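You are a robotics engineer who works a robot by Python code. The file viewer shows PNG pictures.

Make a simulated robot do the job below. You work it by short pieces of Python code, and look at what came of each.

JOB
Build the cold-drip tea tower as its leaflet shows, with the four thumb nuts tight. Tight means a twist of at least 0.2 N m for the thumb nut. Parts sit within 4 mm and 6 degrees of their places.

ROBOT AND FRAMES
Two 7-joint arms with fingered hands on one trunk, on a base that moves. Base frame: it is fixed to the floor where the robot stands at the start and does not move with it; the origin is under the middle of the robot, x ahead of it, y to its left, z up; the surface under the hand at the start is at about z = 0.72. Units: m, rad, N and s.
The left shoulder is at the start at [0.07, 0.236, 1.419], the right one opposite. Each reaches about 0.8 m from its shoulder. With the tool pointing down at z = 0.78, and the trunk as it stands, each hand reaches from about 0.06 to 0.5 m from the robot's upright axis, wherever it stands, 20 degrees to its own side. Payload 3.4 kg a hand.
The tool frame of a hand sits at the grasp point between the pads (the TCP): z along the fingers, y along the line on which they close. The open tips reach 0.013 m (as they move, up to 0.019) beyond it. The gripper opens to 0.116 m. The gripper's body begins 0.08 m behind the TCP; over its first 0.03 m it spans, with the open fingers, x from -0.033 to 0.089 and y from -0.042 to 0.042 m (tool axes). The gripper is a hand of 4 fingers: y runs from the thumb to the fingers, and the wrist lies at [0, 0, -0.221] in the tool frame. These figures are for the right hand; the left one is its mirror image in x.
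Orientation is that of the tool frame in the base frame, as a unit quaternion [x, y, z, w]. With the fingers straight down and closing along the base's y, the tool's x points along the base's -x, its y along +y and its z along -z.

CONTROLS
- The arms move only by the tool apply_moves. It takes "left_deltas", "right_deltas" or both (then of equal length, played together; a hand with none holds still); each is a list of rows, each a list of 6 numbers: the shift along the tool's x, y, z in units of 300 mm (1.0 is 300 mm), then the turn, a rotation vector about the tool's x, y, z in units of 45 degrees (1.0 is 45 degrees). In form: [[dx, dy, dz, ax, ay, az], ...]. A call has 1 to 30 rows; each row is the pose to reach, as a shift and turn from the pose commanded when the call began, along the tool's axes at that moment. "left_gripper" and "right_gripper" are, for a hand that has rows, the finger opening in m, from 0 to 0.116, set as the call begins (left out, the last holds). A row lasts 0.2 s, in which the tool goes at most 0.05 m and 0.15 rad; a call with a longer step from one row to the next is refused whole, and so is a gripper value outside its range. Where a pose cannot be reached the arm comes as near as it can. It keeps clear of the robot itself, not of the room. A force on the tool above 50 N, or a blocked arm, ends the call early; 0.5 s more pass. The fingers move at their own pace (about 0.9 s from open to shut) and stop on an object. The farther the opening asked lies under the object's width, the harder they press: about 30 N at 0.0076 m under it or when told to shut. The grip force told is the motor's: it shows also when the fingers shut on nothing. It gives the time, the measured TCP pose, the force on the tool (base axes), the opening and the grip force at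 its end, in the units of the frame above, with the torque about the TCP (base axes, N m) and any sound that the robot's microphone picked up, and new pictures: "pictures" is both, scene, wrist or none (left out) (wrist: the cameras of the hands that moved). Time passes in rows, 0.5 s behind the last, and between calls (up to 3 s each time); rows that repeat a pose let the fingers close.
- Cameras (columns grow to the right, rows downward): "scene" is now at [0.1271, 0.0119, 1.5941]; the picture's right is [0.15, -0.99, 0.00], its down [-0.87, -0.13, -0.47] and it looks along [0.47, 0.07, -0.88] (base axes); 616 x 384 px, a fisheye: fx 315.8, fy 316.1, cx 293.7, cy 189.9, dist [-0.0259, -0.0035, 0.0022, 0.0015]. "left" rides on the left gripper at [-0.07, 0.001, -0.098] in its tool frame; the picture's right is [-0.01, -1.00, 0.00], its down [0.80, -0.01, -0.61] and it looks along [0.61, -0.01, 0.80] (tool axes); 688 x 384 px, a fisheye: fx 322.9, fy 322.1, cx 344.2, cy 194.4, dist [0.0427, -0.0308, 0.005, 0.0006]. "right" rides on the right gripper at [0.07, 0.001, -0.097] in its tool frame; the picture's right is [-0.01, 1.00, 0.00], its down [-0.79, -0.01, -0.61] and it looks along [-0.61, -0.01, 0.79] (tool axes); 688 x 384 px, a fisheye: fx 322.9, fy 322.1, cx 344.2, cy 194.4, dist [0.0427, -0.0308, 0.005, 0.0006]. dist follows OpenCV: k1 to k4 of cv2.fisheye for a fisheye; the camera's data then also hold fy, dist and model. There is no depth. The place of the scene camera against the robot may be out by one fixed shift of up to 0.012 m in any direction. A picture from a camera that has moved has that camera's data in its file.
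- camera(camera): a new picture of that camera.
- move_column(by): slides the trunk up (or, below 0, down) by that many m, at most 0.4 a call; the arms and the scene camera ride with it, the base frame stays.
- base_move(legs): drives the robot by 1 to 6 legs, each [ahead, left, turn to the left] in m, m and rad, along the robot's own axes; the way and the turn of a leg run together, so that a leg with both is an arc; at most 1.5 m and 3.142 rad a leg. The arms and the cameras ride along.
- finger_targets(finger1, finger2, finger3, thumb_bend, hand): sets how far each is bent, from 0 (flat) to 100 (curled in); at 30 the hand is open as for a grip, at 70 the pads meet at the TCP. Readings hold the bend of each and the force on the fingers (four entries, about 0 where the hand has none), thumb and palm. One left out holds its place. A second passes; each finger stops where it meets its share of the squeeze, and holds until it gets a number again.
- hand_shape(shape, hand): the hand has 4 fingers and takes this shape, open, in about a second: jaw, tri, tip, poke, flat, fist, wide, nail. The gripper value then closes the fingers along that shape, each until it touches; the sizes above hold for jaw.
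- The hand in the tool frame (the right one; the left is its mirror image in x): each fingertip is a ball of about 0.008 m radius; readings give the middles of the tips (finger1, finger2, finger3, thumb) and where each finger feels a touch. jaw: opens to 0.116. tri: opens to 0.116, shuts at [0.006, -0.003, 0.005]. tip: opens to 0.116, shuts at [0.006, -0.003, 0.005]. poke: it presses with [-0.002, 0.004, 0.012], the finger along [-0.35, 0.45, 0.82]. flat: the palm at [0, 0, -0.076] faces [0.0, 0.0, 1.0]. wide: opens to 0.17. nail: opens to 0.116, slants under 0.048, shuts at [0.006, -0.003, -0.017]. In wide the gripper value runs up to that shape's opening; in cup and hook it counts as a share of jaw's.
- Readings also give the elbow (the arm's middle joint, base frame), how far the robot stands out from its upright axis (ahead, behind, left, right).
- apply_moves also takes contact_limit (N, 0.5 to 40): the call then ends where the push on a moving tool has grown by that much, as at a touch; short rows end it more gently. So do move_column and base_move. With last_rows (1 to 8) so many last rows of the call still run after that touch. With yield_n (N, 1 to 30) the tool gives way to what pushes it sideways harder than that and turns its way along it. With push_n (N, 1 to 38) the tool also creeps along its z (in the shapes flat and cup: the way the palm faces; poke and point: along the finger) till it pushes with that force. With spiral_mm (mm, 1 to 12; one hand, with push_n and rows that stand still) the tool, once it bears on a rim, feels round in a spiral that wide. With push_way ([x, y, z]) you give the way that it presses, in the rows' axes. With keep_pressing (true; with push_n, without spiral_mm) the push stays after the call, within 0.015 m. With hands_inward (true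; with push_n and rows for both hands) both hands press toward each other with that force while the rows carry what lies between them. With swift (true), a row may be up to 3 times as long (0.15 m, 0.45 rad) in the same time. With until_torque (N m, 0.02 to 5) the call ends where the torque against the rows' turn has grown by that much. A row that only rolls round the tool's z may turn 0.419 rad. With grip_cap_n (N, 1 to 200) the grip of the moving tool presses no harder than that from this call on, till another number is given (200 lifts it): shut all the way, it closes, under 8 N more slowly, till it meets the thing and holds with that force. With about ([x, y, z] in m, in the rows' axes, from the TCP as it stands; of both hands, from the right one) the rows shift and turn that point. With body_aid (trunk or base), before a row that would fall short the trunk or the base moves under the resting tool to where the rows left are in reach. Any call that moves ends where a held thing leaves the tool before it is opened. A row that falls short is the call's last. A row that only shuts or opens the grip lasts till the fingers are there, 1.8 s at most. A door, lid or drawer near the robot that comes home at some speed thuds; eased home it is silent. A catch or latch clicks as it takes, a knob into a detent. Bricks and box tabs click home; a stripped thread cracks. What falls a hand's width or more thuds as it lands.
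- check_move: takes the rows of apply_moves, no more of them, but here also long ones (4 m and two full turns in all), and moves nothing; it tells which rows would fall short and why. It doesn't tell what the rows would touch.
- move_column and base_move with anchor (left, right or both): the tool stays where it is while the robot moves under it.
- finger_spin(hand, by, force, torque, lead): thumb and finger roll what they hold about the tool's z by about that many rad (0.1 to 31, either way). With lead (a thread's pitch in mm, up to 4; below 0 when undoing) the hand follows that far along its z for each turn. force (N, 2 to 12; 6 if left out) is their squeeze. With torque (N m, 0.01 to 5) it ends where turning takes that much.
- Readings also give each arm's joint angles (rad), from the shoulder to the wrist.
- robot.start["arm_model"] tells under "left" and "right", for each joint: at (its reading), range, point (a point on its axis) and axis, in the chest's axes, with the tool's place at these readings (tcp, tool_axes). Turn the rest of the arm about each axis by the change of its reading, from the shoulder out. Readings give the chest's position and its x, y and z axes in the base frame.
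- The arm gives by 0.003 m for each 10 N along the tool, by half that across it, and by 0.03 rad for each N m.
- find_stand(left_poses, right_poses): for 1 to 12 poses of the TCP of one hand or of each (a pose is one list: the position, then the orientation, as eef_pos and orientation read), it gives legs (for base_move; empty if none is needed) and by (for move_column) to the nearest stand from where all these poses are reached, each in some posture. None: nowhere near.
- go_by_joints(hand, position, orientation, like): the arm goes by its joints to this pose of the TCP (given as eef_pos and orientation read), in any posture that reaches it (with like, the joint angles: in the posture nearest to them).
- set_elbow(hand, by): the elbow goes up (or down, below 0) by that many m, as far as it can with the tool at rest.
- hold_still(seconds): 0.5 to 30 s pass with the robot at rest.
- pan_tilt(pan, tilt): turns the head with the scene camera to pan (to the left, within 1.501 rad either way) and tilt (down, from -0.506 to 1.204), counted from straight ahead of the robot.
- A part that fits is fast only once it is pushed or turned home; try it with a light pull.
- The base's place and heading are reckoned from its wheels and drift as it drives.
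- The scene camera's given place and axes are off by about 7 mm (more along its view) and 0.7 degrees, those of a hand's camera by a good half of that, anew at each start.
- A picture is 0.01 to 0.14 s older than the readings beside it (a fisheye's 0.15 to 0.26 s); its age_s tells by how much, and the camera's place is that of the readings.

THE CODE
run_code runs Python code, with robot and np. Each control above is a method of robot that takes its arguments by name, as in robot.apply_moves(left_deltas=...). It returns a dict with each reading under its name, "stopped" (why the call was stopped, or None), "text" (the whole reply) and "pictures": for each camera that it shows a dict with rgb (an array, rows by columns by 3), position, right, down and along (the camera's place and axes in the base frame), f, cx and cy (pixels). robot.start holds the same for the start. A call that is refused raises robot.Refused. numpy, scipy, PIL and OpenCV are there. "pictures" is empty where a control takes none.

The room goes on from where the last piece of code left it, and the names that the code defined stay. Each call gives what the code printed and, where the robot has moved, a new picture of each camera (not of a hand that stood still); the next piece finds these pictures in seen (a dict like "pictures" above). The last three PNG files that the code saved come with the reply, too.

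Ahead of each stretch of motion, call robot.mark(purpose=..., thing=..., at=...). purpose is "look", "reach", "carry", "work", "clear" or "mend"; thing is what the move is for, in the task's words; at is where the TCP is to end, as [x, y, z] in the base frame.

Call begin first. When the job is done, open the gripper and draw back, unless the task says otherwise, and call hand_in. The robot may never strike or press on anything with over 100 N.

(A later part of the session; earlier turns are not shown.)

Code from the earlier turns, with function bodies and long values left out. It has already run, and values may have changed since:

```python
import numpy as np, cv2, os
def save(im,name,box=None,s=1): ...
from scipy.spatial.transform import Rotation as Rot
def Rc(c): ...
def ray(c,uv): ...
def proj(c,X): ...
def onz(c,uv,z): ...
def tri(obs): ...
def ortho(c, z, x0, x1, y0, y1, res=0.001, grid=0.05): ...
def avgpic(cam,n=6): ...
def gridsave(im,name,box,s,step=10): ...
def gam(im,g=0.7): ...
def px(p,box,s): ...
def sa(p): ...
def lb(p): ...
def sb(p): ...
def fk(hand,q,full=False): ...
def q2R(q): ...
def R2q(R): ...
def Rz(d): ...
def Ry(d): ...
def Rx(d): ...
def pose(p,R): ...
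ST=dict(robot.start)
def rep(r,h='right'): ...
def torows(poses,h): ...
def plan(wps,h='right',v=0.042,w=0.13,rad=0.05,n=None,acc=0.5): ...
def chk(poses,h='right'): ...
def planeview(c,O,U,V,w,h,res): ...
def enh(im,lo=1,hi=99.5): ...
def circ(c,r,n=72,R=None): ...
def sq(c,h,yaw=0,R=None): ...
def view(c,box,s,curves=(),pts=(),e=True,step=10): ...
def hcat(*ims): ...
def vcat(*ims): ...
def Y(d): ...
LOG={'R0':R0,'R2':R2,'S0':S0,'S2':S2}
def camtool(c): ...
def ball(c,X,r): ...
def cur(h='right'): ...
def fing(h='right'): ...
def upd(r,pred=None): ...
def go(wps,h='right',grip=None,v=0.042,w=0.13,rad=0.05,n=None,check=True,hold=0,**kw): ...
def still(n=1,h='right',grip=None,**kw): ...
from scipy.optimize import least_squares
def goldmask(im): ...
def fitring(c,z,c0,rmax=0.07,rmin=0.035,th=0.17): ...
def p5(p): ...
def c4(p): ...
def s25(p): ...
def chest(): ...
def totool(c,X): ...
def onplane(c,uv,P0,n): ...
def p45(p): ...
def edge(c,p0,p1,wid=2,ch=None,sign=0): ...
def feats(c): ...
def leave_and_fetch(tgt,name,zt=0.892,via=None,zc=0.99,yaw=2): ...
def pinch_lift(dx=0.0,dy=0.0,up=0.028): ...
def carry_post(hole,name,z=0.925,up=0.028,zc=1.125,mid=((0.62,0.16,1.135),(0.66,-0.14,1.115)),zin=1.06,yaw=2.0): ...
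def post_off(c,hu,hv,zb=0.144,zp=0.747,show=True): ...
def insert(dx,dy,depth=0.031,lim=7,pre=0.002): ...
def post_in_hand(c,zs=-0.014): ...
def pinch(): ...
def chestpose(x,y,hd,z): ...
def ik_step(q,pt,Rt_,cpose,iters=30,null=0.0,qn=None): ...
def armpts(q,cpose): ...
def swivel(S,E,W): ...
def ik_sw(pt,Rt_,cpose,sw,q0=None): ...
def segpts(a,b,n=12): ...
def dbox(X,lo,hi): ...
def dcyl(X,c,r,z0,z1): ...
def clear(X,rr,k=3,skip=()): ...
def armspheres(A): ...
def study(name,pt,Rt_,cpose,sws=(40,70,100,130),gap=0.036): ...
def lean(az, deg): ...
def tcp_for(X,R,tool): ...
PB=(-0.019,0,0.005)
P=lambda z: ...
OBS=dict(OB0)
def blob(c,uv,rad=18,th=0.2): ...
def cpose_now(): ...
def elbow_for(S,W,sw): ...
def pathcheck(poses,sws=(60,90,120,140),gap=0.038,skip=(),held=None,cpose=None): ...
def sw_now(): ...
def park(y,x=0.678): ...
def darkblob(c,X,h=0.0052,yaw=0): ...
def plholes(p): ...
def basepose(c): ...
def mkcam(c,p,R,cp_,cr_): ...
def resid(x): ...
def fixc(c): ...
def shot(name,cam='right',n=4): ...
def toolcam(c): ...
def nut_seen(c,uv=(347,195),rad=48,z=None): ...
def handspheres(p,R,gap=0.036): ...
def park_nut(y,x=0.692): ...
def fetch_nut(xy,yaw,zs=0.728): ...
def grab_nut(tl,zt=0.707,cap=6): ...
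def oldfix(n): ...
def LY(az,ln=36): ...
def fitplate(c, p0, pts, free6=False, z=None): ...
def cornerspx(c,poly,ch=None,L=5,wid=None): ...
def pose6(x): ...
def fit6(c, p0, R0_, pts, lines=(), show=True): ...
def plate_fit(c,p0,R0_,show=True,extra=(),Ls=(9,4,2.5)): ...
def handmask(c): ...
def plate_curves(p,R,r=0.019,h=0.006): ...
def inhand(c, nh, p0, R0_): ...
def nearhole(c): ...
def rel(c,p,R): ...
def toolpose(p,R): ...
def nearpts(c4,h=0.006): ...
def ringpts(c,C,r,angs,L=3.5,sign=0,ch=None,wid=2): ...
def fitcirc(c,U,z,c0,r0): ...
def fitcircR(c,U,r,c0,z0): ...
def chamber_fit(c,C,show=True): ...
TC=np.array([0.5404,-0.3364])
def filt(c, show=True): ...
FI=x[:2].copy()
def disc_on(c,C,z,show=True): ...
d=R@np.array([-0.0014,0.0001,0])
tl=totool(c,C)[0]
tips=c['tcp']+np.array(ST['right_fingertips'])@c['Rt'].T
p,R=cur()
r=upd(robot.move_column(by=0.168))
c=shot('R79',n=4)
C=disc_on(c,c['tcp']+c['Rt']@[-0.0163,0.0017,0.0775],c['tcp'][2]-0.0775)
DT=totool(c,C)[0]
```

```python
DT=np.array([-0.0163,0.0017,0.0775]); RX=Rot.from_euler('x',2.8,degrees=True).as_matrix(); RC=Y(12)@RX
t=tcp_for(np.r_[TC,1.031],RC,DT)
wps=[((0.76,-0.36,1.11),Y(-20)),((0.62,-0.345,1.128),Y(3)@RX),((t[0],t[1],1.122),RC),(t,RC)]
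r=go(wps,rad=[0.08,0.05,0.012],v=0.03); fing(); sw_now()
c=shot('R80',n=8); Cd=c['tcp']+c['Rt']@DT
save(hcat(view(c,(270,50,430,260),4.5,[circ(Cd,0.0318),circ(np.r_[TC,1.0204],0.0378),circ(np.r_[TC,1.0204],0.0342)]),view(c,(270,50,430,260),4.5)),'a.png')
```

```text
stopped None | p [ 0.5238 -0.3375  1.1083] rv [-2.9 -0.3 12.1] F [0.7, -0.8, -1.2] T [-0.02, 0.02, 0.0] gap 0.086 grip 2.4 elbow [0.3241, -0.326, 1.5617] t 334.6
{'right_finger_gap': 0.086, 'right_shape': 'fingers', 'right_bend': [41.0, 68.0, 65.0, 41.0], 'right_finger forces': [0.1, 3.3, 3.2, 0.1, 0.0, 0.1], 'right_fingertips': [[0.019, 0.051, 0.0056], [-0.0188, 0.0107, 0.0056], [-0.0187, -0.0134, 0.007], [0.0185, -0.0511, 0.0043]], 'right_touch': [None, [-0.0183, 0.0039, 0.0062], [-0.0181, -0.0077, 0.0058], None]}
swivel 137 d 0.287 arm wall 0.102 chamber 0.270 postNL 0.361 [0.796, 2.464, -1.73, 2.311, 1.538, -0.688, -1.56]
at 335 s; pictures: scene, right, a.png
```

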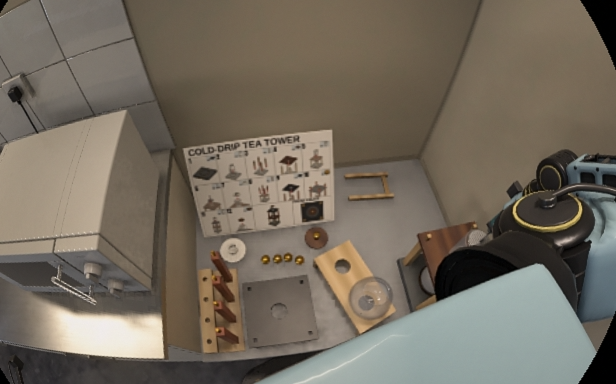

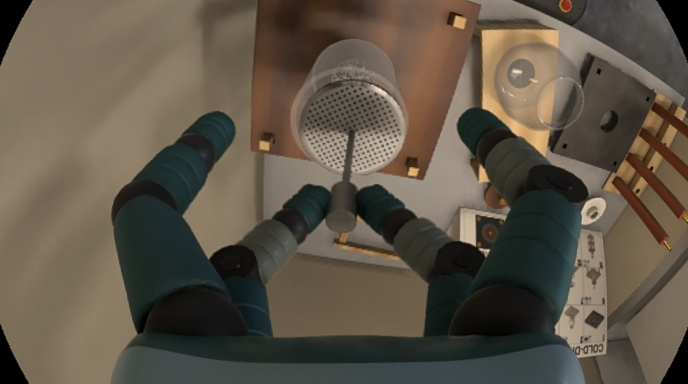

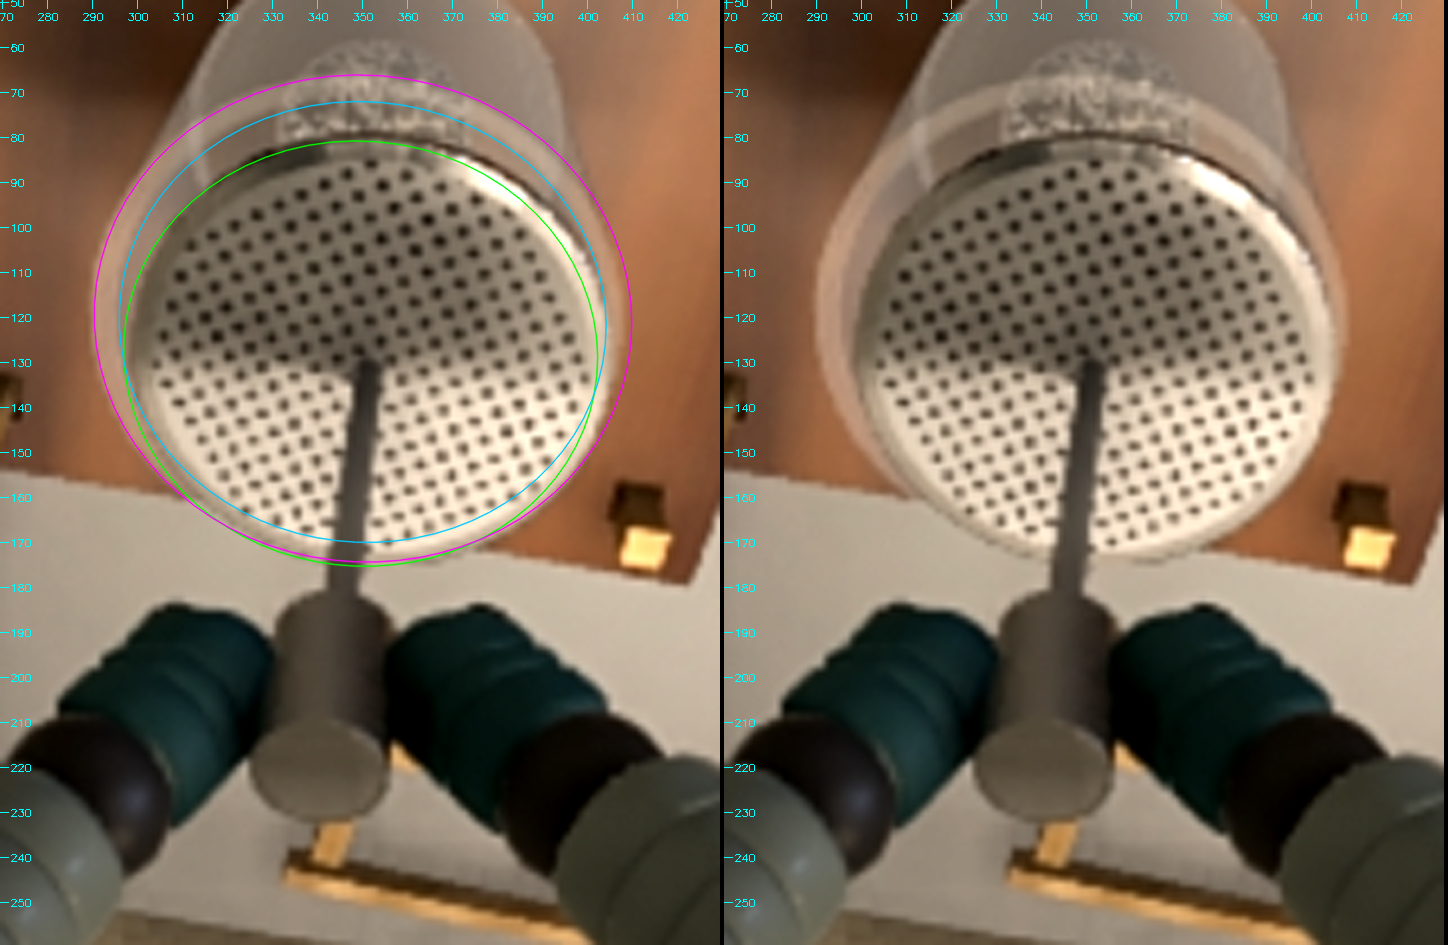

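```python
ct=toolcam(c)
def onx(u,x=-0.019):
    d=ray(ct,u)[0]; t=(x-ct['position'][0])/d[0]; return (ct['position']+t*d).round(4)
for nm,u in [('tipL end',(310,184)),('Lout1',(283,205)),('ballL',(290,228)),('Lout2',(255,222)),('Lout3',(225,243)),('knuckL',(234,264)),('ballR',(399,228)),('Rout1',(404,204)),('Rout2',(430,218)),('Rout3',(465,240)),('knuckR',(458,260))]: print(nm,onx(u))
save(view(c,(190,170,500,340),4),'a.png')
```

```text
tipL end [-0.019  -0.0177  0.0271]
Lout1 [-0.019  -0.0284  0.0114]
ballL [-0.019  -0.0233 -0.0035]
Lout2 [-0.019  -0.0389  0.0002]
Lout3 [-0.019  -0.0488 -0.0124]
knuckL [-0.019  -0.0421 -0.0233]
ballR [-0.019   0.0206 -0.0044]
Rout1 [-0.019   0.0248  0.0109]
Rout2 [-0.019   0.0346  0.0012]
Rout3 [-0.019   0.0462 -0.0125]
knuckR [-0.019   0.0406 -0.0227]
at 335 s; pictures: a.png
```

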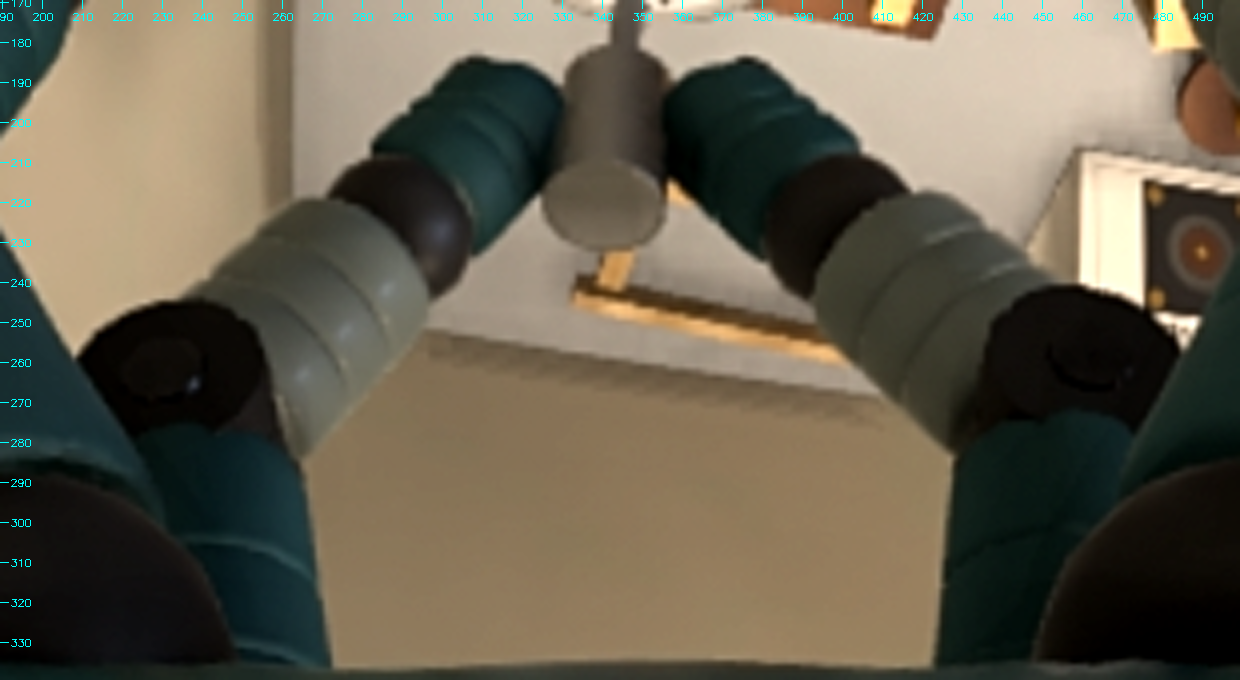

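```python
p,R=cur(); d=R@np.array([-0.0002,-0.0016,0]); d[2]=0
r=go([(p+d+[0,0,-0.002],R),(p+d+[0,0,-0.014],R)],v=0.004,rad=0.001,contact_limit=2)
c=shot('R81',n=8)
save(hcat(view(c,(270,50,430,260),4.5,[circ(np.r_[TC,1.0204],0.0378),circ(np.r_[TC,1.0204],0.0342)]),view(c,(270,50,430,260),4.5)),'a.png'); fing()
```

```text
stopped None | p [ 0.5252 -0.339   1.0939] rv [-3.  -0.3 12.1] F [0.1, 0.0, -1.2] T [0.0, -0.02, -0.02] gap 0.086 grip 3.5 elbow [0.3356, -0.334, 1.5532] t 337.1
{'right_finger_gap': 0.086, 'right_shape': 'fingers', 'right_bend': [41.0, 68.0, 65.0, 41.0], 'right_finger forces': [0.0, 3.2, 3.2, 0.0, 0.0, 0.1], 'right_fingertips': [[0.019, 0.051, 0.0056], [-0.0188, 0.0107, 0.0056], [-0.0187, -0.0134, 0.007], [0.0185, -0.0511, 0.0043]], 'right_touch': [None, [-0.0191, 0.0039, 0.006], [-0.0182, -0.0082, 0.0059], None]}
at 337 s; pictures: scene, right, a.png
```

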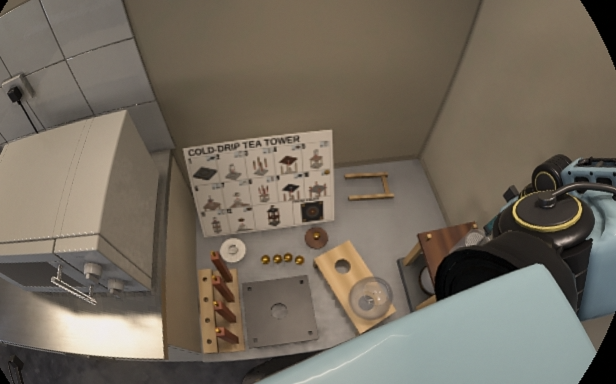

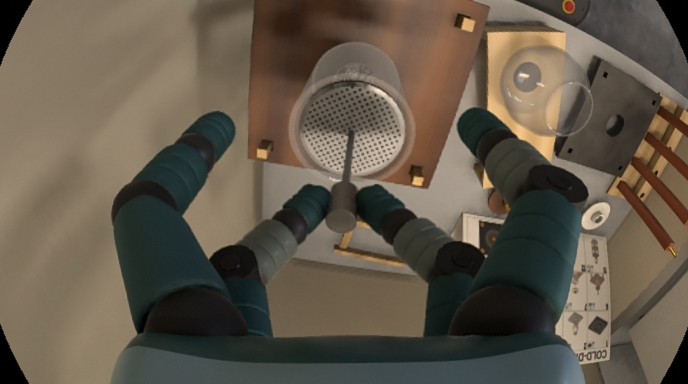

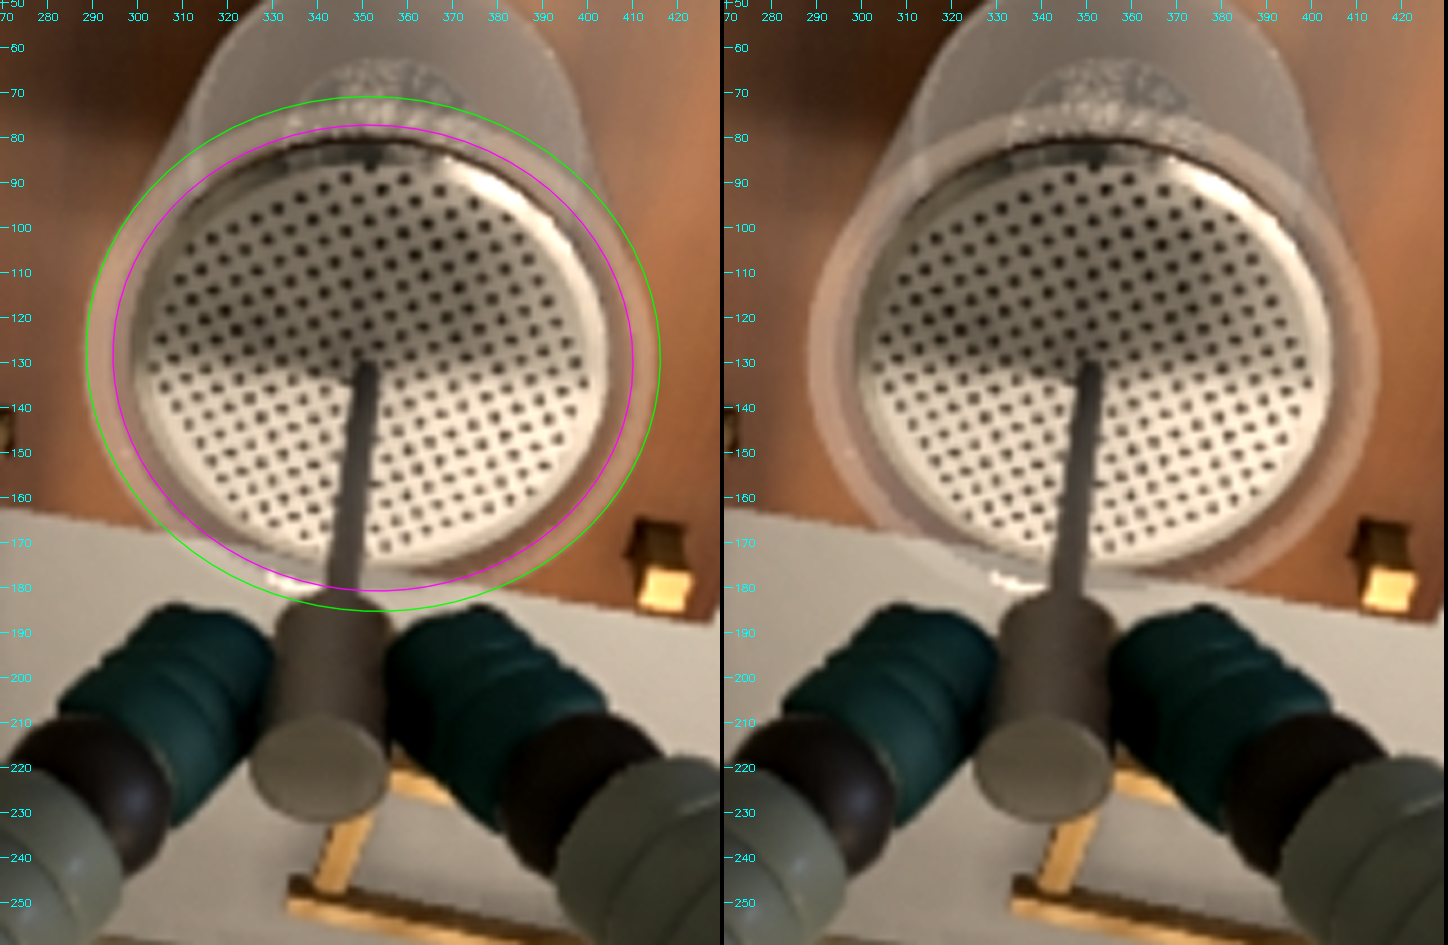

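```python
p,R=cur()
r=go([((p[0],p[1],1.017),R)],v=0.007,contact_limit=2.5)
c=shot('R82',n=8)
xr=chamber_fit(c,np.r_[TC,1.0204])
save(hcat(view(c,(220,50,480,330),3,[circ(xr,0.0378),circ(xr,0.0342),circ(xr-[0,0,0.0975],0.0342)]),view(c,(220,50,480,330),3)),'a.png'); fing()
```

```text
stopped None | p [ 0.5252 -0.3385  1.0169] rv [-3.1 -0.3 12.2] F [-0.2, -0.1, -1.0] T [0.0, 0.03, 0.0] gap 0.086 grip 3.2 elbow [0.3807, -0.3574, 1.5073] t 340.8
rim [ 0.5406 -0.3367  1.0188] 0.00021122549275981797 tool [-0.0154 -0.0016 -0.0018]
{'right_finger_gap': 0.086, 'right_shape': 'fingers', 'right_bend': [41.0, 68.0, 65.0, 41.0], 'right_finger forces': [0.0, 3.1, 3.2, 0.0, 0.0, 0.0], 'right_fingertips': [[0.019, 0.051, 0.0056], [-0.019, 0.0091, 0.0047], [-0.0187, -0.0134, 0.007], [0.0185, -0.0511, 0.0043]], 'right_touch': [None, [-0.02, 0.0045, 0.0056], [-0.0191, -0.0078, 0.006], None]}
at 341 s; pictures: scene, right, a.png
```

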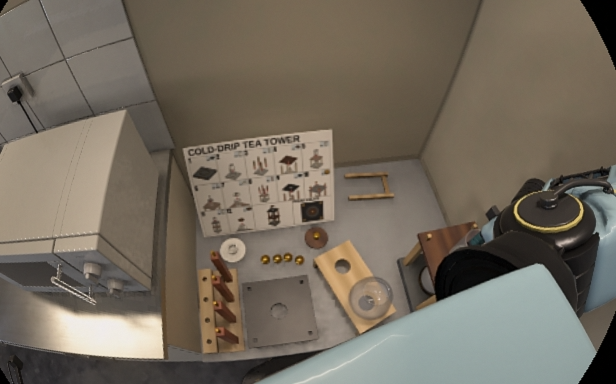

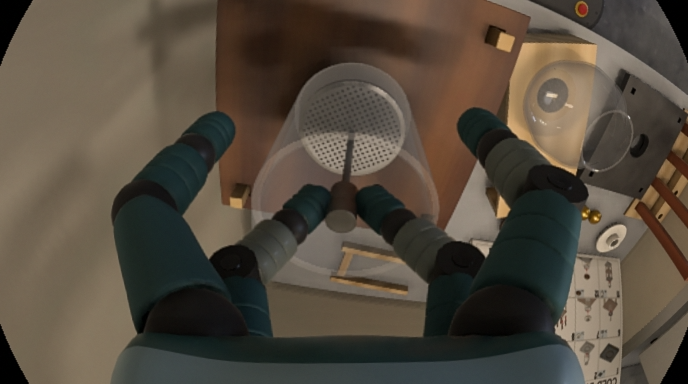

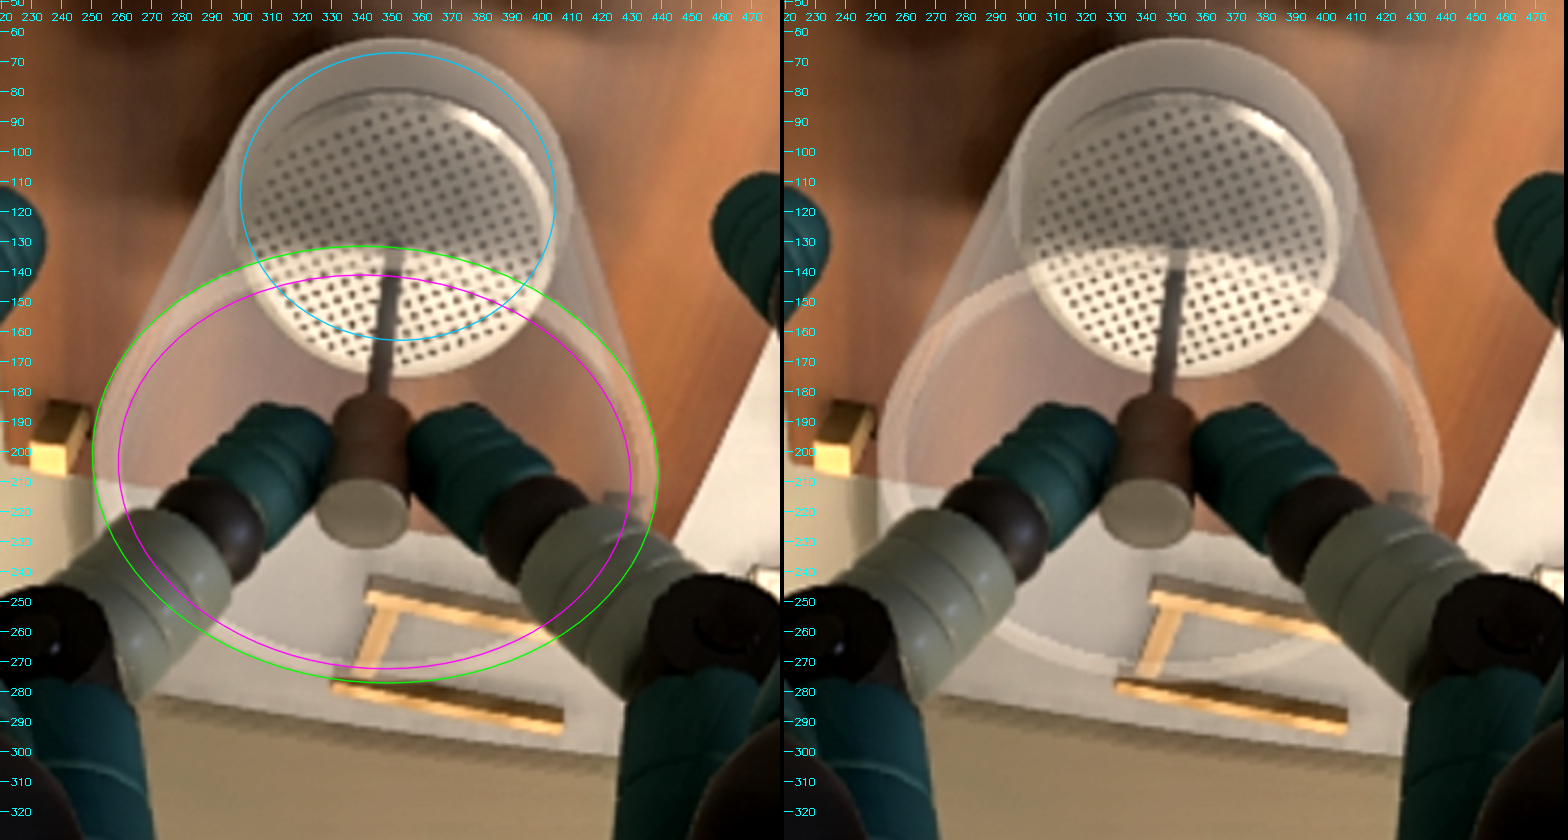

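```python
p,R=cur()
robot.mark(purpose='clear',thing='steel filter',at=[float(p[0]),float(p[1]),1.05])
r=upd(robot.finger_targets(finger2=66,finger3=63,hand='right'),cur()); fing(); print([l for l in r['text'].split('\n') if 'sound' in l.lower() or 'hear' in l.lower()])
c=shot('R83',n=8)
xr=chamber_fit(c,np.r_[TC,1.0194])
save(hcat(view(c,(220,50,480,330),3,[circ(xr,0.0378),circ(np.r_[xr[:2],0.926],0.0318),circ(np.r_[xr[:2],1.0045],0.0063)]),view(c,(220,50,480,330),3)),'a.png')
```

```text
{'right_finger_gap': 0.086, 'right_shape': 'fingers', 'right_bend': [41.0, 66.0, 63.0, 41.0], 'right_finger forces': [0.0, 0.0, 0.0, 0.0, 0.1, 0.0], 'right_fingertips': [[0.019, 0.051, 0.0056], [-0.0186, 0.0134, 0.0048], [-0.0181, -0.0185, 0.0053], [0.0185, -0.0511, 0.0043]], 'right_touch': [None, [-0.02, 0.0045, 0.0056], [-0.0191, -0.0078, 0.006], None]}
[]
rim [ 0.5406 -0.3364  1.0194] 0.00012765325595061328 tool [-0.0153 -0.0015 -0.0026]
at 342 s; pictures: scene, a.png
```

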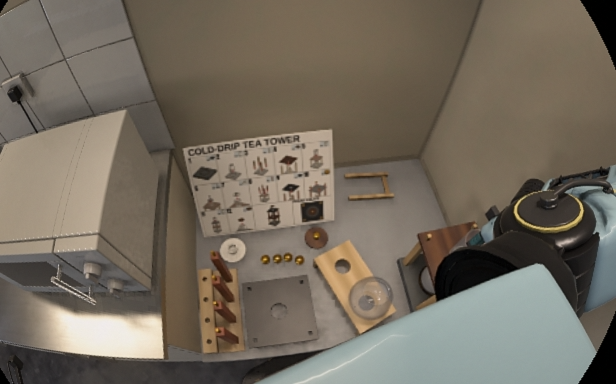

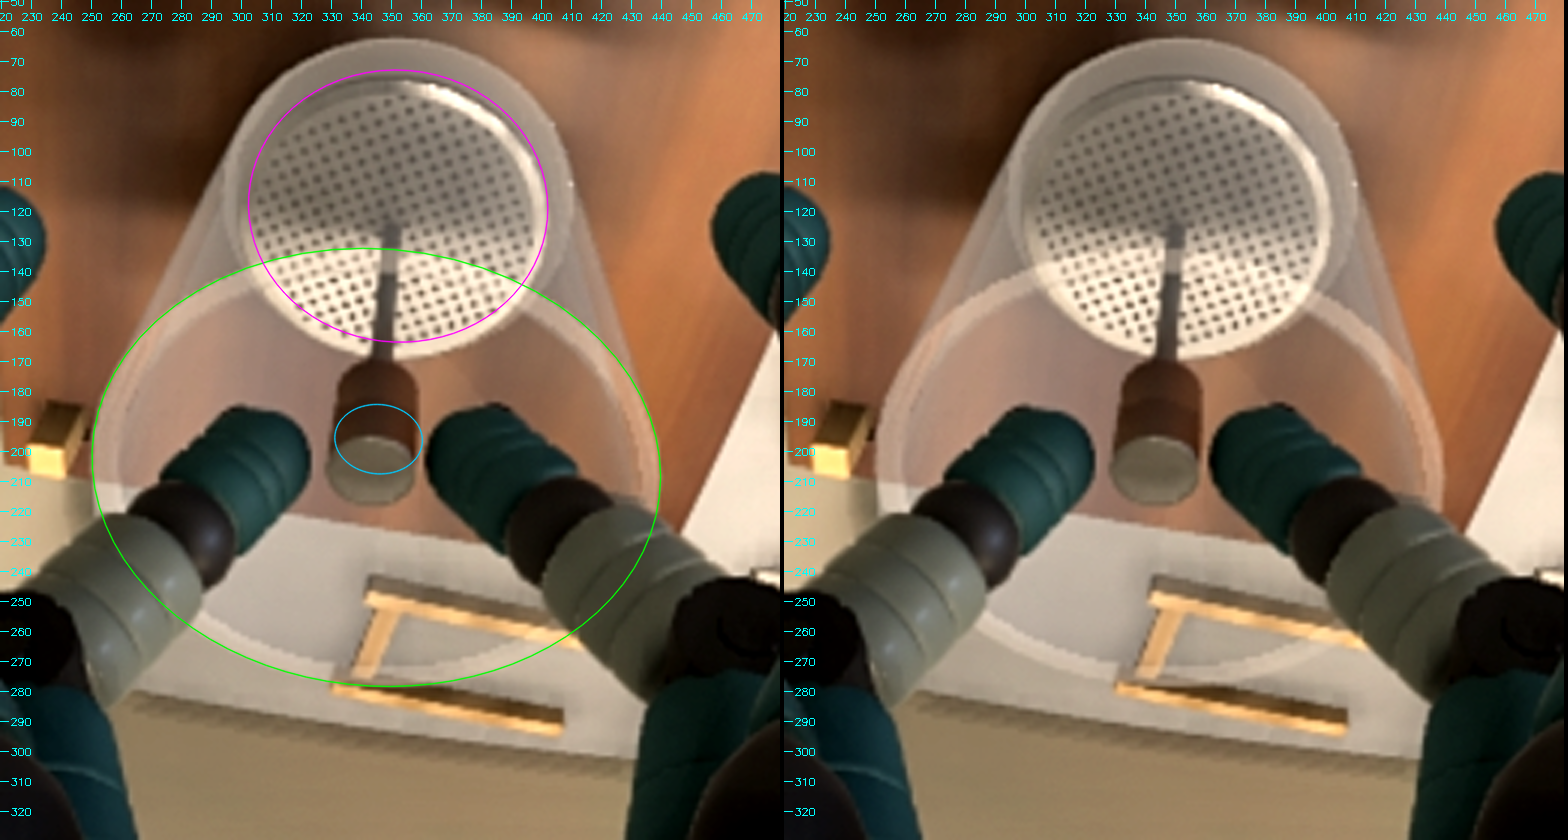

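```python
def f(x): return np.r_[proj(c,x)[0]-[350.2,126.0],proj(c,x+[0,0,0.0787])[0]-[343.3,206.5]]
s=least_squares(f,np.r_[TC,0.927]); print(s.x,s.fun)
c0=LOG['R76b']
def f(x): return np.r_[proj(c0,x)[0]-[347,133.5],proj(c0,x+[0,0,0.0787])[0]-[349,224]]
c0=LOG['R76']; s=least_squares(f,np.r_[FI,0.7225]); print(s.x,s.fun)
print(fitcircR(c,np.array([(300.3,120),(401.5,122),(351,76),(351,168.5),(313,152),(389,153)]),0.032,TC,0.927))
save(view(c,(280,50,420,230),6,[circ(np.r_[TC,0.9186],0.0378),circ(np.r_[TC,0.9226],0.0378)]),'a.png')
```

```text
[ 0.5413 -0.337   0.9321] [ 0.2405  0.0218 -0.162  -0.0147]
[ 0.8313 -0.3764  0.725 ] [ 0.1765 -0.0035 -0.117   0.0021]
(array([ 0.542 , -0.3368,  0.9295]), np.float64(9.836120185523212e-05))
at 342 s; pictures: a.png
```

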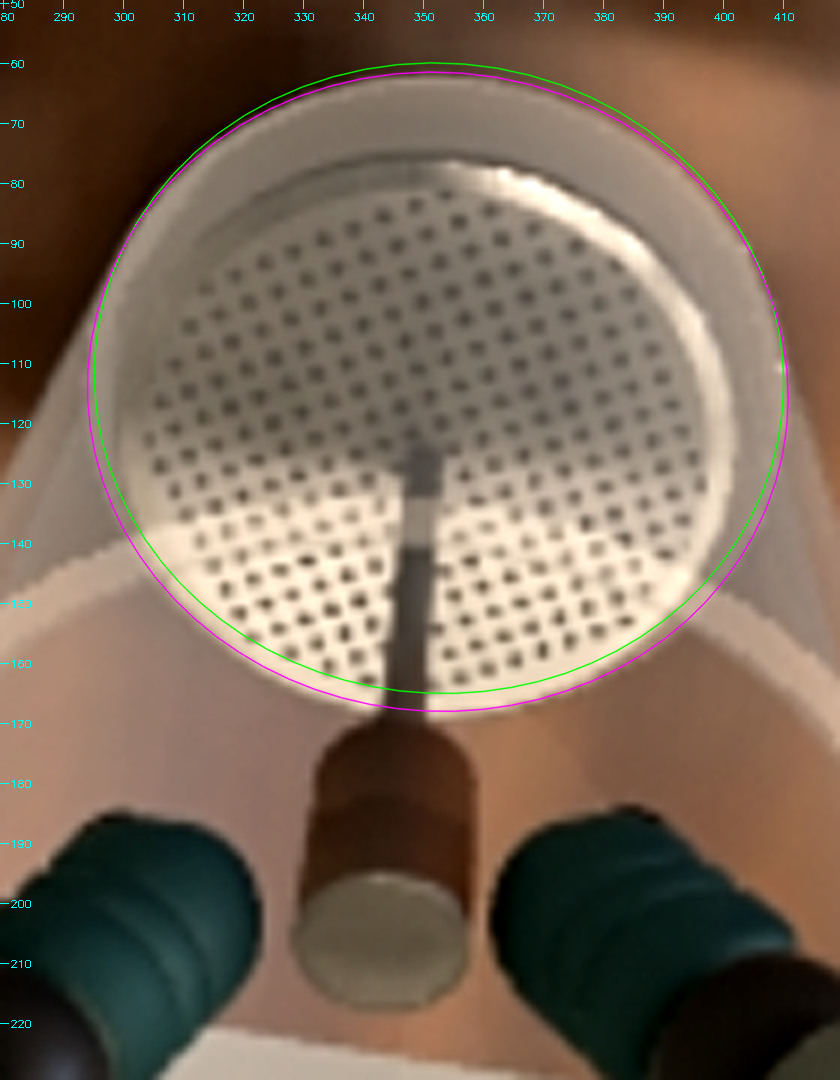

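```python
WL=np.array([0.738,0.25]); out=[]
for n,cc in LOG.items():
    if 'tcp' not in cc or not n.startswith('R') : continue
    try: k=int(''.join(ch for ch in n if ch.isdigit()))
    except: continue
    X=np.r_[WL,0.735]; d=X-cc['position']; u=proj(cc,X)[0]
    if 10<u[0]<678 and 10<u[1]<330 and d@cc['along']>0: out.append((round(np.linalg.norm(d),3),n,u.round(0)))
out.sort(key=lambda t:t[0]); print(out[:16])
ims=[]
for d,n,u in out[:8]:
    h=int(0.065/d*322); ims.append(cv2.resize(view(LOG[n],(u[0]-h,u[1]-h,u[0]+h,u[1]+h),4,step=20),(380,380)))
save(np.vstack([hcat(*ims[:4]),hcat(*ims[4:])]),'a.png')
```

```text
[(np.float64(0.278), 'R4', array([451., 225.])), (np.float64(0.327), 'R23', array([250., 184.])), (np.float64(0.357), 'R3', array([429., 161.])), (np.float64(0.363), 'R20', array([262., 230.])), (np.float64(0.409), 'R16', array([270., 268.])), (np.float64(0.419), 'R64', array([609., 211.])), (np.float64(0.42), 'R65', array([610., 211.])), (np.float64(0.448), 'R66', array([588., 183.])), (np.float64(0.457), 'R10', array([276., 296.])), (np.float64(0.46), 'R63', array([583., 178.])), (np.float64(0.483), 'R11', array([280., 270.])), (np.float64(0.49), 'R9', array([286., 248.])), (np.float64(0.496), 'R2', array([490., 150.])), (np.float64(0.618), 'R22', array([658., 202.])), (np.float64(0.624), 'R21', array([656., 202.])), (np.float64(0.652), 'R56', array([474., 285.]))]
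at 342 s; pictures: a.png
```

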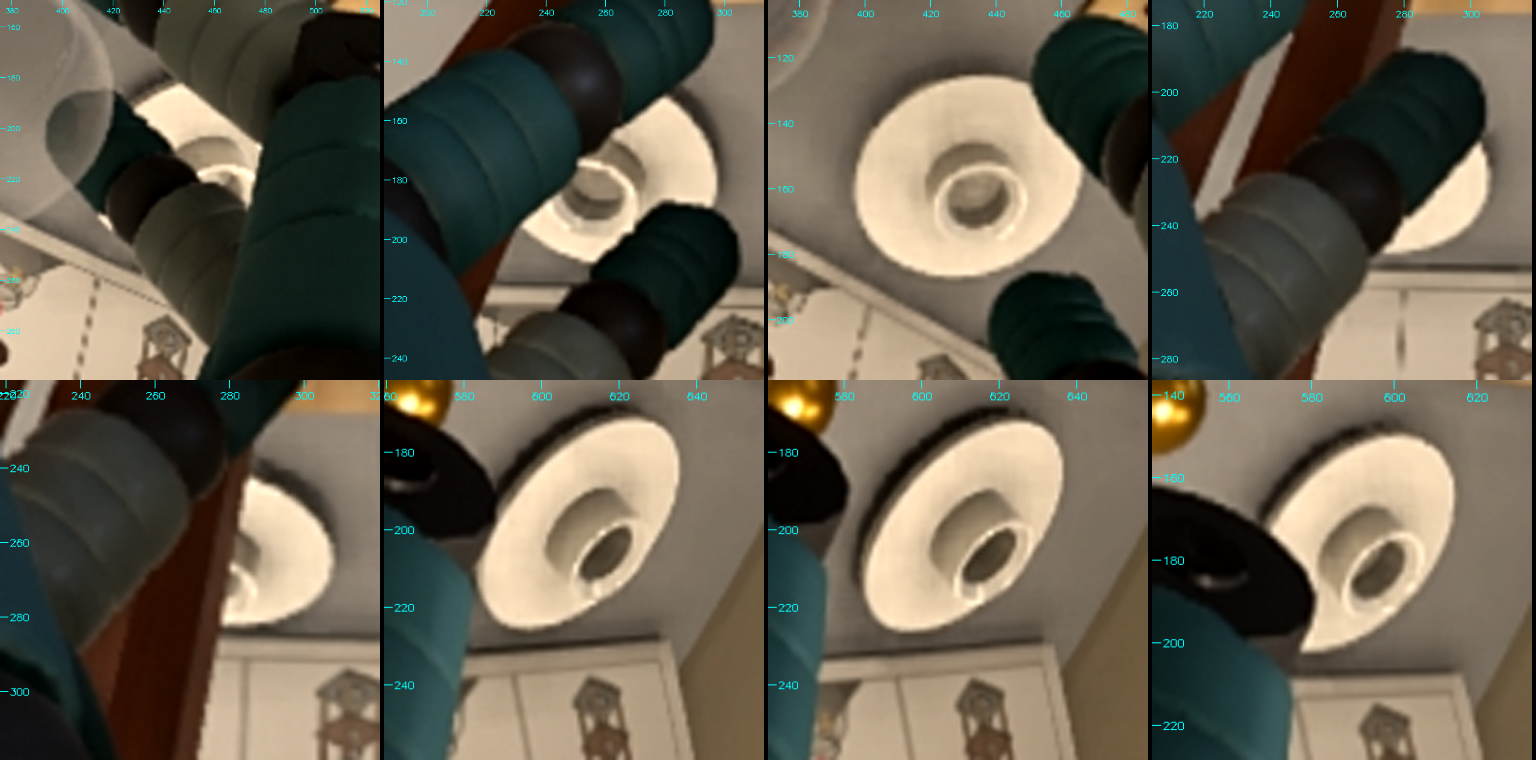

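```python
def rimpx(cc,C,r,L=3,angs=np.arange(0,360,12),sign=-1):
    return ringpts(cc,C,r,angs,L,sign,None,1)
views=['R63','R64','R66','R82','R68']
x=np.array([0.738,0.25,0.731,0.04])
obs={'R64':[(600,179.5),(589,196),(584,215),(593,225.5),(612,219),(630,199),(635.5,181),(624,171.5),(612,173)],
     'R66':[(575,165),(590,152.5),(603,150),(614.3,161),(611,180),(590,199),(580,202)]}
col={'R64':[(622,199.3),(625,204),(619,213.5),(611,217.5),(608,212),(613,203)],'R66':[(602,173.5),(607,179),(603,188),(593,193.5),(587.5,188),(591,178)]}
def res(ob,x):
    return np.concatenate([np.linalg.norm(onz(LOG[n],U,x[2])[:,:2]-x[:2],axis=1)-x[3] for n,U in ob.items()])*1000
for z in (0.728,0.731,0.734):
    s=least_squares(lambda y:res(obs,np.r_[y[:2],z,y[2]]),[0.738,0.25,0.04]); 
    s2=least_squares(lambda y:res(col,np.r_[s.x[:2],y[0],y[1]]),[0.75,0.015])
    print(z,s.x,np.std(s.fun).round(2),'collar',s2.x,np.std(s2.fun).round(2))
cs=shot('S84','scene'); u=proj(cs,np.r_[WL,0.731])[0]
save(hcat(view(LOG['R64'],(570,160,650,240),7,[circ(np.r_[s.x[:2],0.734],s.x[2]),circ(np.r_[s.x[:2],s2.x[0]],s2.x[1]),circ(np.r_[s.x[:2],0.7195],0.033)]),view(LOG['R64'],(570,160,650,240),7,e=False)),'a.png')
```

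```text
0.728 [0.7299 0.2533 0.0407] 4.43 collar [0.7432 0.015 ] 3.73
0.731 [0.7278 0.2495 0.0402] 4.68 collar [0.7461 0.0149] 3.98
0.734 [0.7258 0.2457 0.0398] 4.93 collar [0.7489 0.0148] 4.23
at 342 s; pictures: a.png
```

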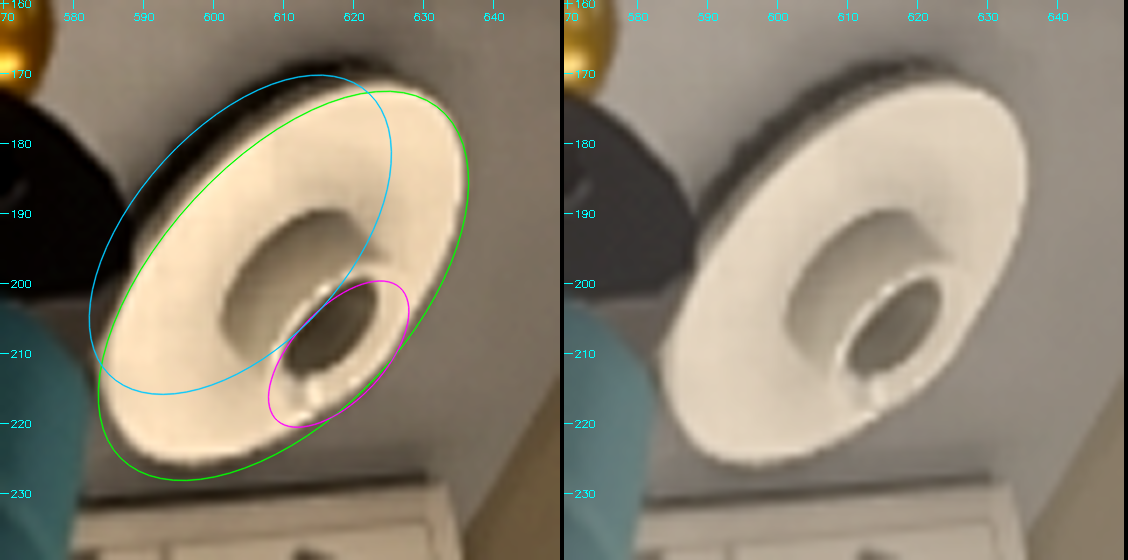

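```python
p,R=cur()
r=go([(p+[0,0,0.035],R)],v=0.016,contact_limit=4); assert not r['stopped']
WL=np.array([0.735,0.25]); RW=Y(50)
wps=[((0.62,-0.31,1.07),Y(14)),((0.70,-0.12,1.05),Y(25)),((0.73,0.12,1.01),Y(45)),((WL[0],WL[1],0.985),RW)]
ps=plan(wps,rad=[0.08,0.12,0.1]); pathcheck(ps[1:],sws=(90,140),gap=0.05)
cp,cR=chest(); study('white',np.r_[WL,0.747],RW,(np.r_[cp[:2],1.232],cR),sws=(60,100,130),gap=0.045)
```

```text
stopped None | p [ 0.5247 -0.3384  1.052 ] rv [-3.1 -0.3 12.2] F [0.5, 0.1, -0.1] T [-0.01, 0.01, -0.01] gap 0.086 grip 0.1 elbow [0.3563, -0.3467, 1.5294] t 343.8
hand: chamber 0.026 red 0.047 wall 0.091 postFL 0.115
 arm 90 wall 0.067 chamber 0.221 red 0.235
 arm 140 wall 0.080 chamber 0.221 red 0.235
 d 0.326..0.542 18 rows every row is in reach
white hand: white -0.009 red 0.019 leaflet 0.025
   sw 60 err 0.000 d 0.560 [ 0.92  0.02 -1.26  0.72  0.93 -1.27 -1.36] elbow [0.58 0.01 1.07] red 0.039 leaflet 0.138
   sw 100 err 0.000 d 0.560 [ 1.18  0.02 -1.91  0.72  1.55 -1.05 -1.28] elbow [0.6  0.02 1.12] red 0.042 leaflet 0.138
   sw 130 err 0.000 d 0.560 [ 1.34 -0.09 -2.4   0.72  2.08 -0.88 -1.33] elbow [0.6  0.04 1.15] red 0.043 leaflet 0.138
at 344 s; pictures: scene, right
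```

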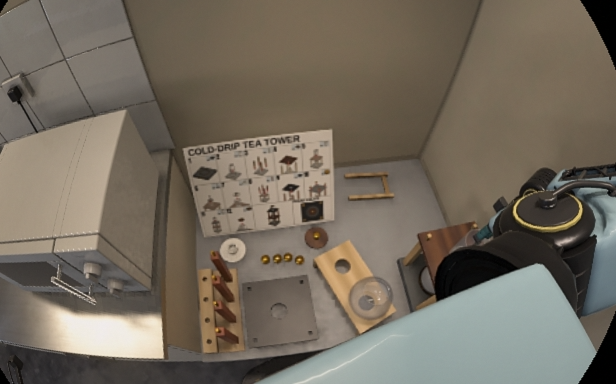

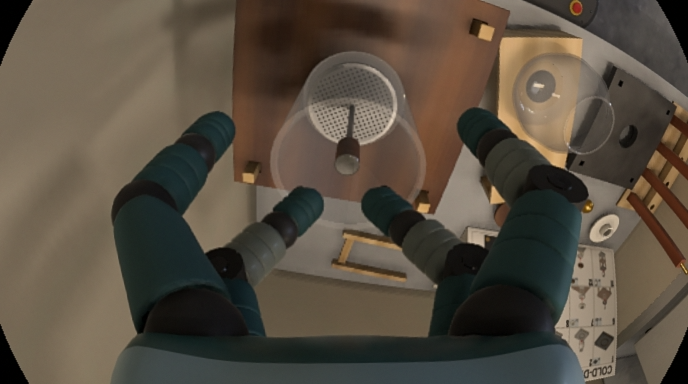

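```python
for yw in (50,60,70,80): print(yw,clear(*handspheres(np.r_[WL,0.747],Y(yw),0.04),3,('white',)))
RW=Y(68)
wps=[((0.62,-0.31,1.07),Y(16)),((0.70,-0.12,1.05),Y(32)),((0.73,0.12,1.01),Y(58)),((WL[0],WL[1],0.985),RW)]
robot.mark(purpose='reach',thing='white lid',at=[float(WL[0]),float(WL[1]),0.747])
r=go(wps,rad=[0.08,0.12,0.1],grip=0.04); sw_now(); fing()
c=shot('R85'); u=proj(c,np.r_[WL,0.731])[0]
save(view(c,(u[0]-60,u[1]-55,u[0]+60,u[1]+60),6,[circ(np.r_[WL,0.731],0.04),circ(np.r_[WL,0.746],0.015)]),'a.png')
```

```text
50 red 0.020 leaflet 0.026 dark 0.060
60 red 0.018 leaflet 0.026 dark 0.057
70 red 0.019 leaflet 0.027 dark 0.055
80 red 0.024 leaflet 0.029 dark 0.054
stopped None | p [0.7381 0.2505 0.9857] rv [ 0.1 -0.1 67.8] F [0.9, 0.1, 0.7] T [0.01, 0.02, 0.02] gap 0.0398 grip 0.0 elbow [0.6086, -0.0155, 1.3003] t 348.3
swivel 74 d 0.539 arm red 0.238 back 0.244 leaflet 0.271 [1.066, 0.15, -1.464, 0.953, 1.14, -1.304, -1.534]
{'right_finger_gap': 0.0398, 'right_shape': 'tri', 'right_bend': [56.0, 56.0, 56.0, 56.0], 'right_finger forces': [0.1, 0.1, 0.0, 0.0, 0.1, 0.0], 'right_fingertips': [[0.0191, 0.0276, 0.0047], [-0.0194, 0.0282, 0.0042], [-0.0192, -0.0286, 0.0052], [0.0191, -0.0282, 0.0053]], 'right_touch': [None, [-0.02, 0.0045, 0.0056], [-0.0191, -0.0078, 0.006], None]}
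at 348 s; pictures: scene, right, a.png
```

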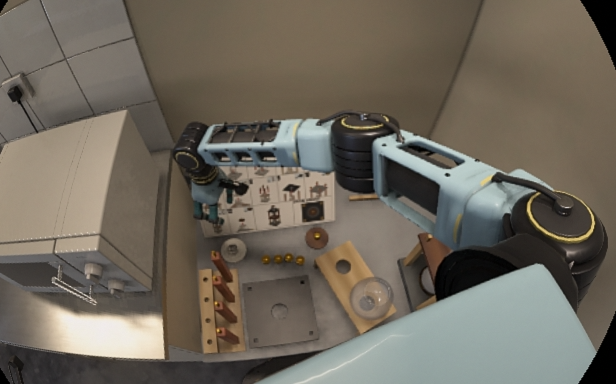

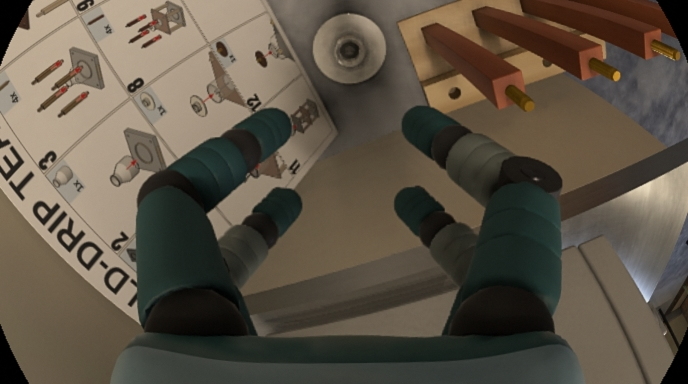

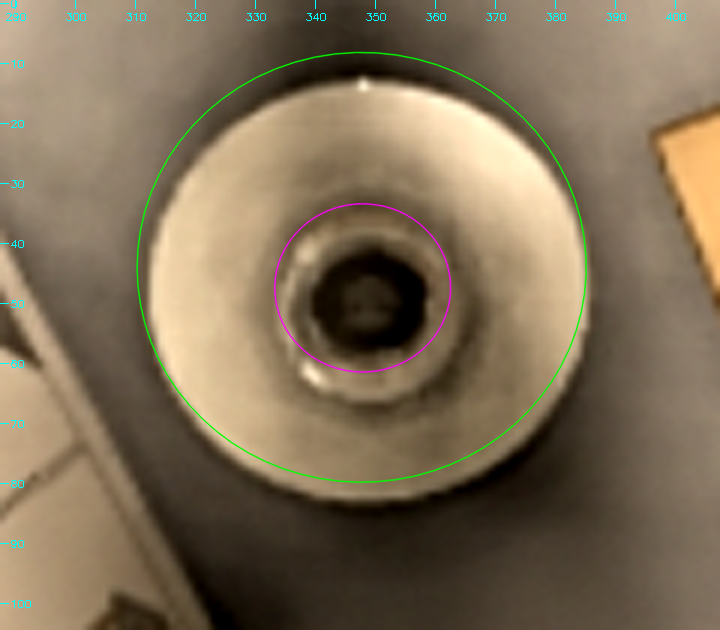

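```python
x,e=fitcirc(c,[(312.2,48),(386,48),(348.5,13),(349,83.5),(323,73),(375,23)],0.731,WL,0.04); print(x,e); WL=x[:2].copy()
print('post studs',onz(c,[(528,104),(615,75),(675,54)],0.94)); print('post feet',onz(c,[(434,33),(484,17)],0.73))
print('leaflet bottom',onz(c,[(338,130),(268,10)],0.7195))
print('rack',onz(c,[(397,22),(427,110)],0.73))
save(view(c,(380,0,688,130),4,step=20),'a.png')
```

```text
[0.7355 0.2549 0.0396] 4.234979209045628e-05
post studs [[0.645  0.2702 0.94  ]
 [0.5838 0.2692 0.94  ]
 [0.5241 0.2669 0.94  ]]
post feet [[0.6432 0.2709 0.73  ]
 [0.5825 0.2703 0.73  ]]
leaflet bottom [[0.7885 0.3451 0.7195]
 [0.7979 0.1789 0.7195]]
rack [[0.6772 0.246  0.73  ]
 [0.6779 0.3563 0.73  ]]
at 348 s; pictures: a.png
```

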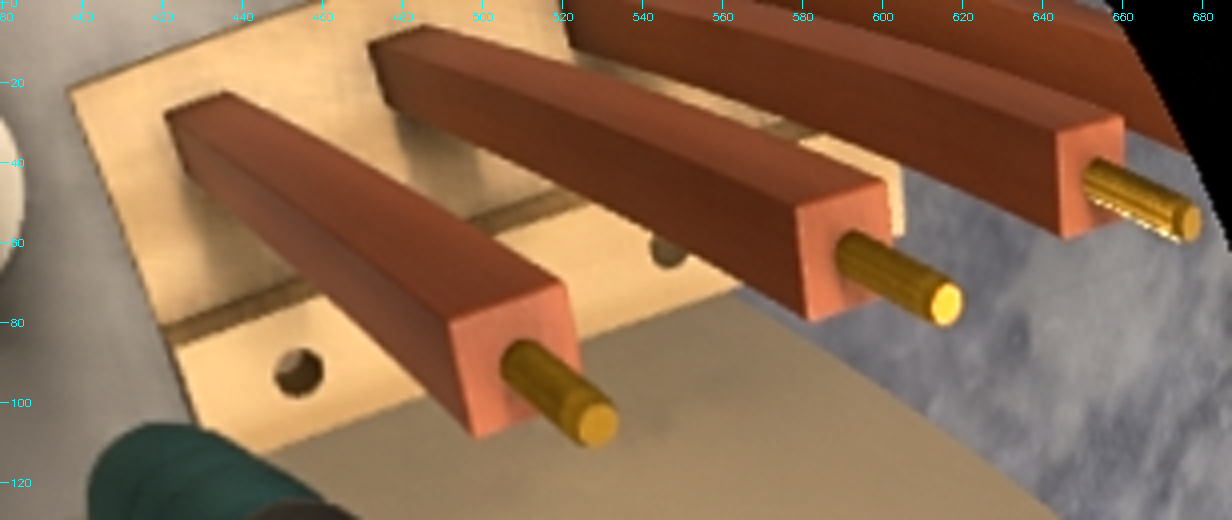

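```python
r=upd(robot.move_column(by=-0.195)); rep(r); sw_now(); print(chest()[0])
c=shot('R86',n=6)
U=ringpts(c,np.r_[WL,0.731],0.0396,np.arange(0,360,8),5,-1); 
for z in (0.727,0.731,0.735): print(z,fitcirc(c,U,z,WL,0.04),fitcirc(LOG['R85'],ringpts(LOG['R85'],np.r_[WL,0.731],0.0396,np.arange(0,360,8),2,-1),z,WL,0.04))
save(view(c,(260,70,440,240),5,[circ(np.r_[WL,0.731],0.0396),circ(np.r_[WL,0.746],0.015),circ(np.r_[WL,0.731],0.015)]),'a.png')
```

```text
stopped None | p [0.7378 0.251  0.7913] rv [ 0.1 -0.1 67.8] F [-0.2, 0.5, -0.7] T [0.04, 0.02, -0.01] gap 0.0398 grip 0.0 elbow [0.6162, -0.0134, 1.1053] t 351.4
swivel 76 d 0.539 arm red 0.067 leaflet 0.160 bulb 0.172 [1.079, 0.152, -1.491, 0.953, 1.162, -1.293, -1.529]
[0.2303 0.1005 1.2343]
0.727 (array([0.7353, 0.2566, 0.0395]), np.float64(0.0001225851245094528)) (array([0.7351, 0.2567, 0.0396]), np.float64(9.940026020333059e-05))
0.731 (array([0.7347, 0.2549, 0.0385]), np.float64(0.00012088281677617718)) (array([0.7349, 0.2559, 0.0392]), np.float64(9.830625859828801e-05))
0.735 (array([0.7341, 0.2532, 0.0375]), np.float64(0.00011915354423737423)) (array([0.7346, 0.2551, 0.0387]), np.float64(9.72114012898484e-05))
at 351 s; pictures: scene, right, left, a.png
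```

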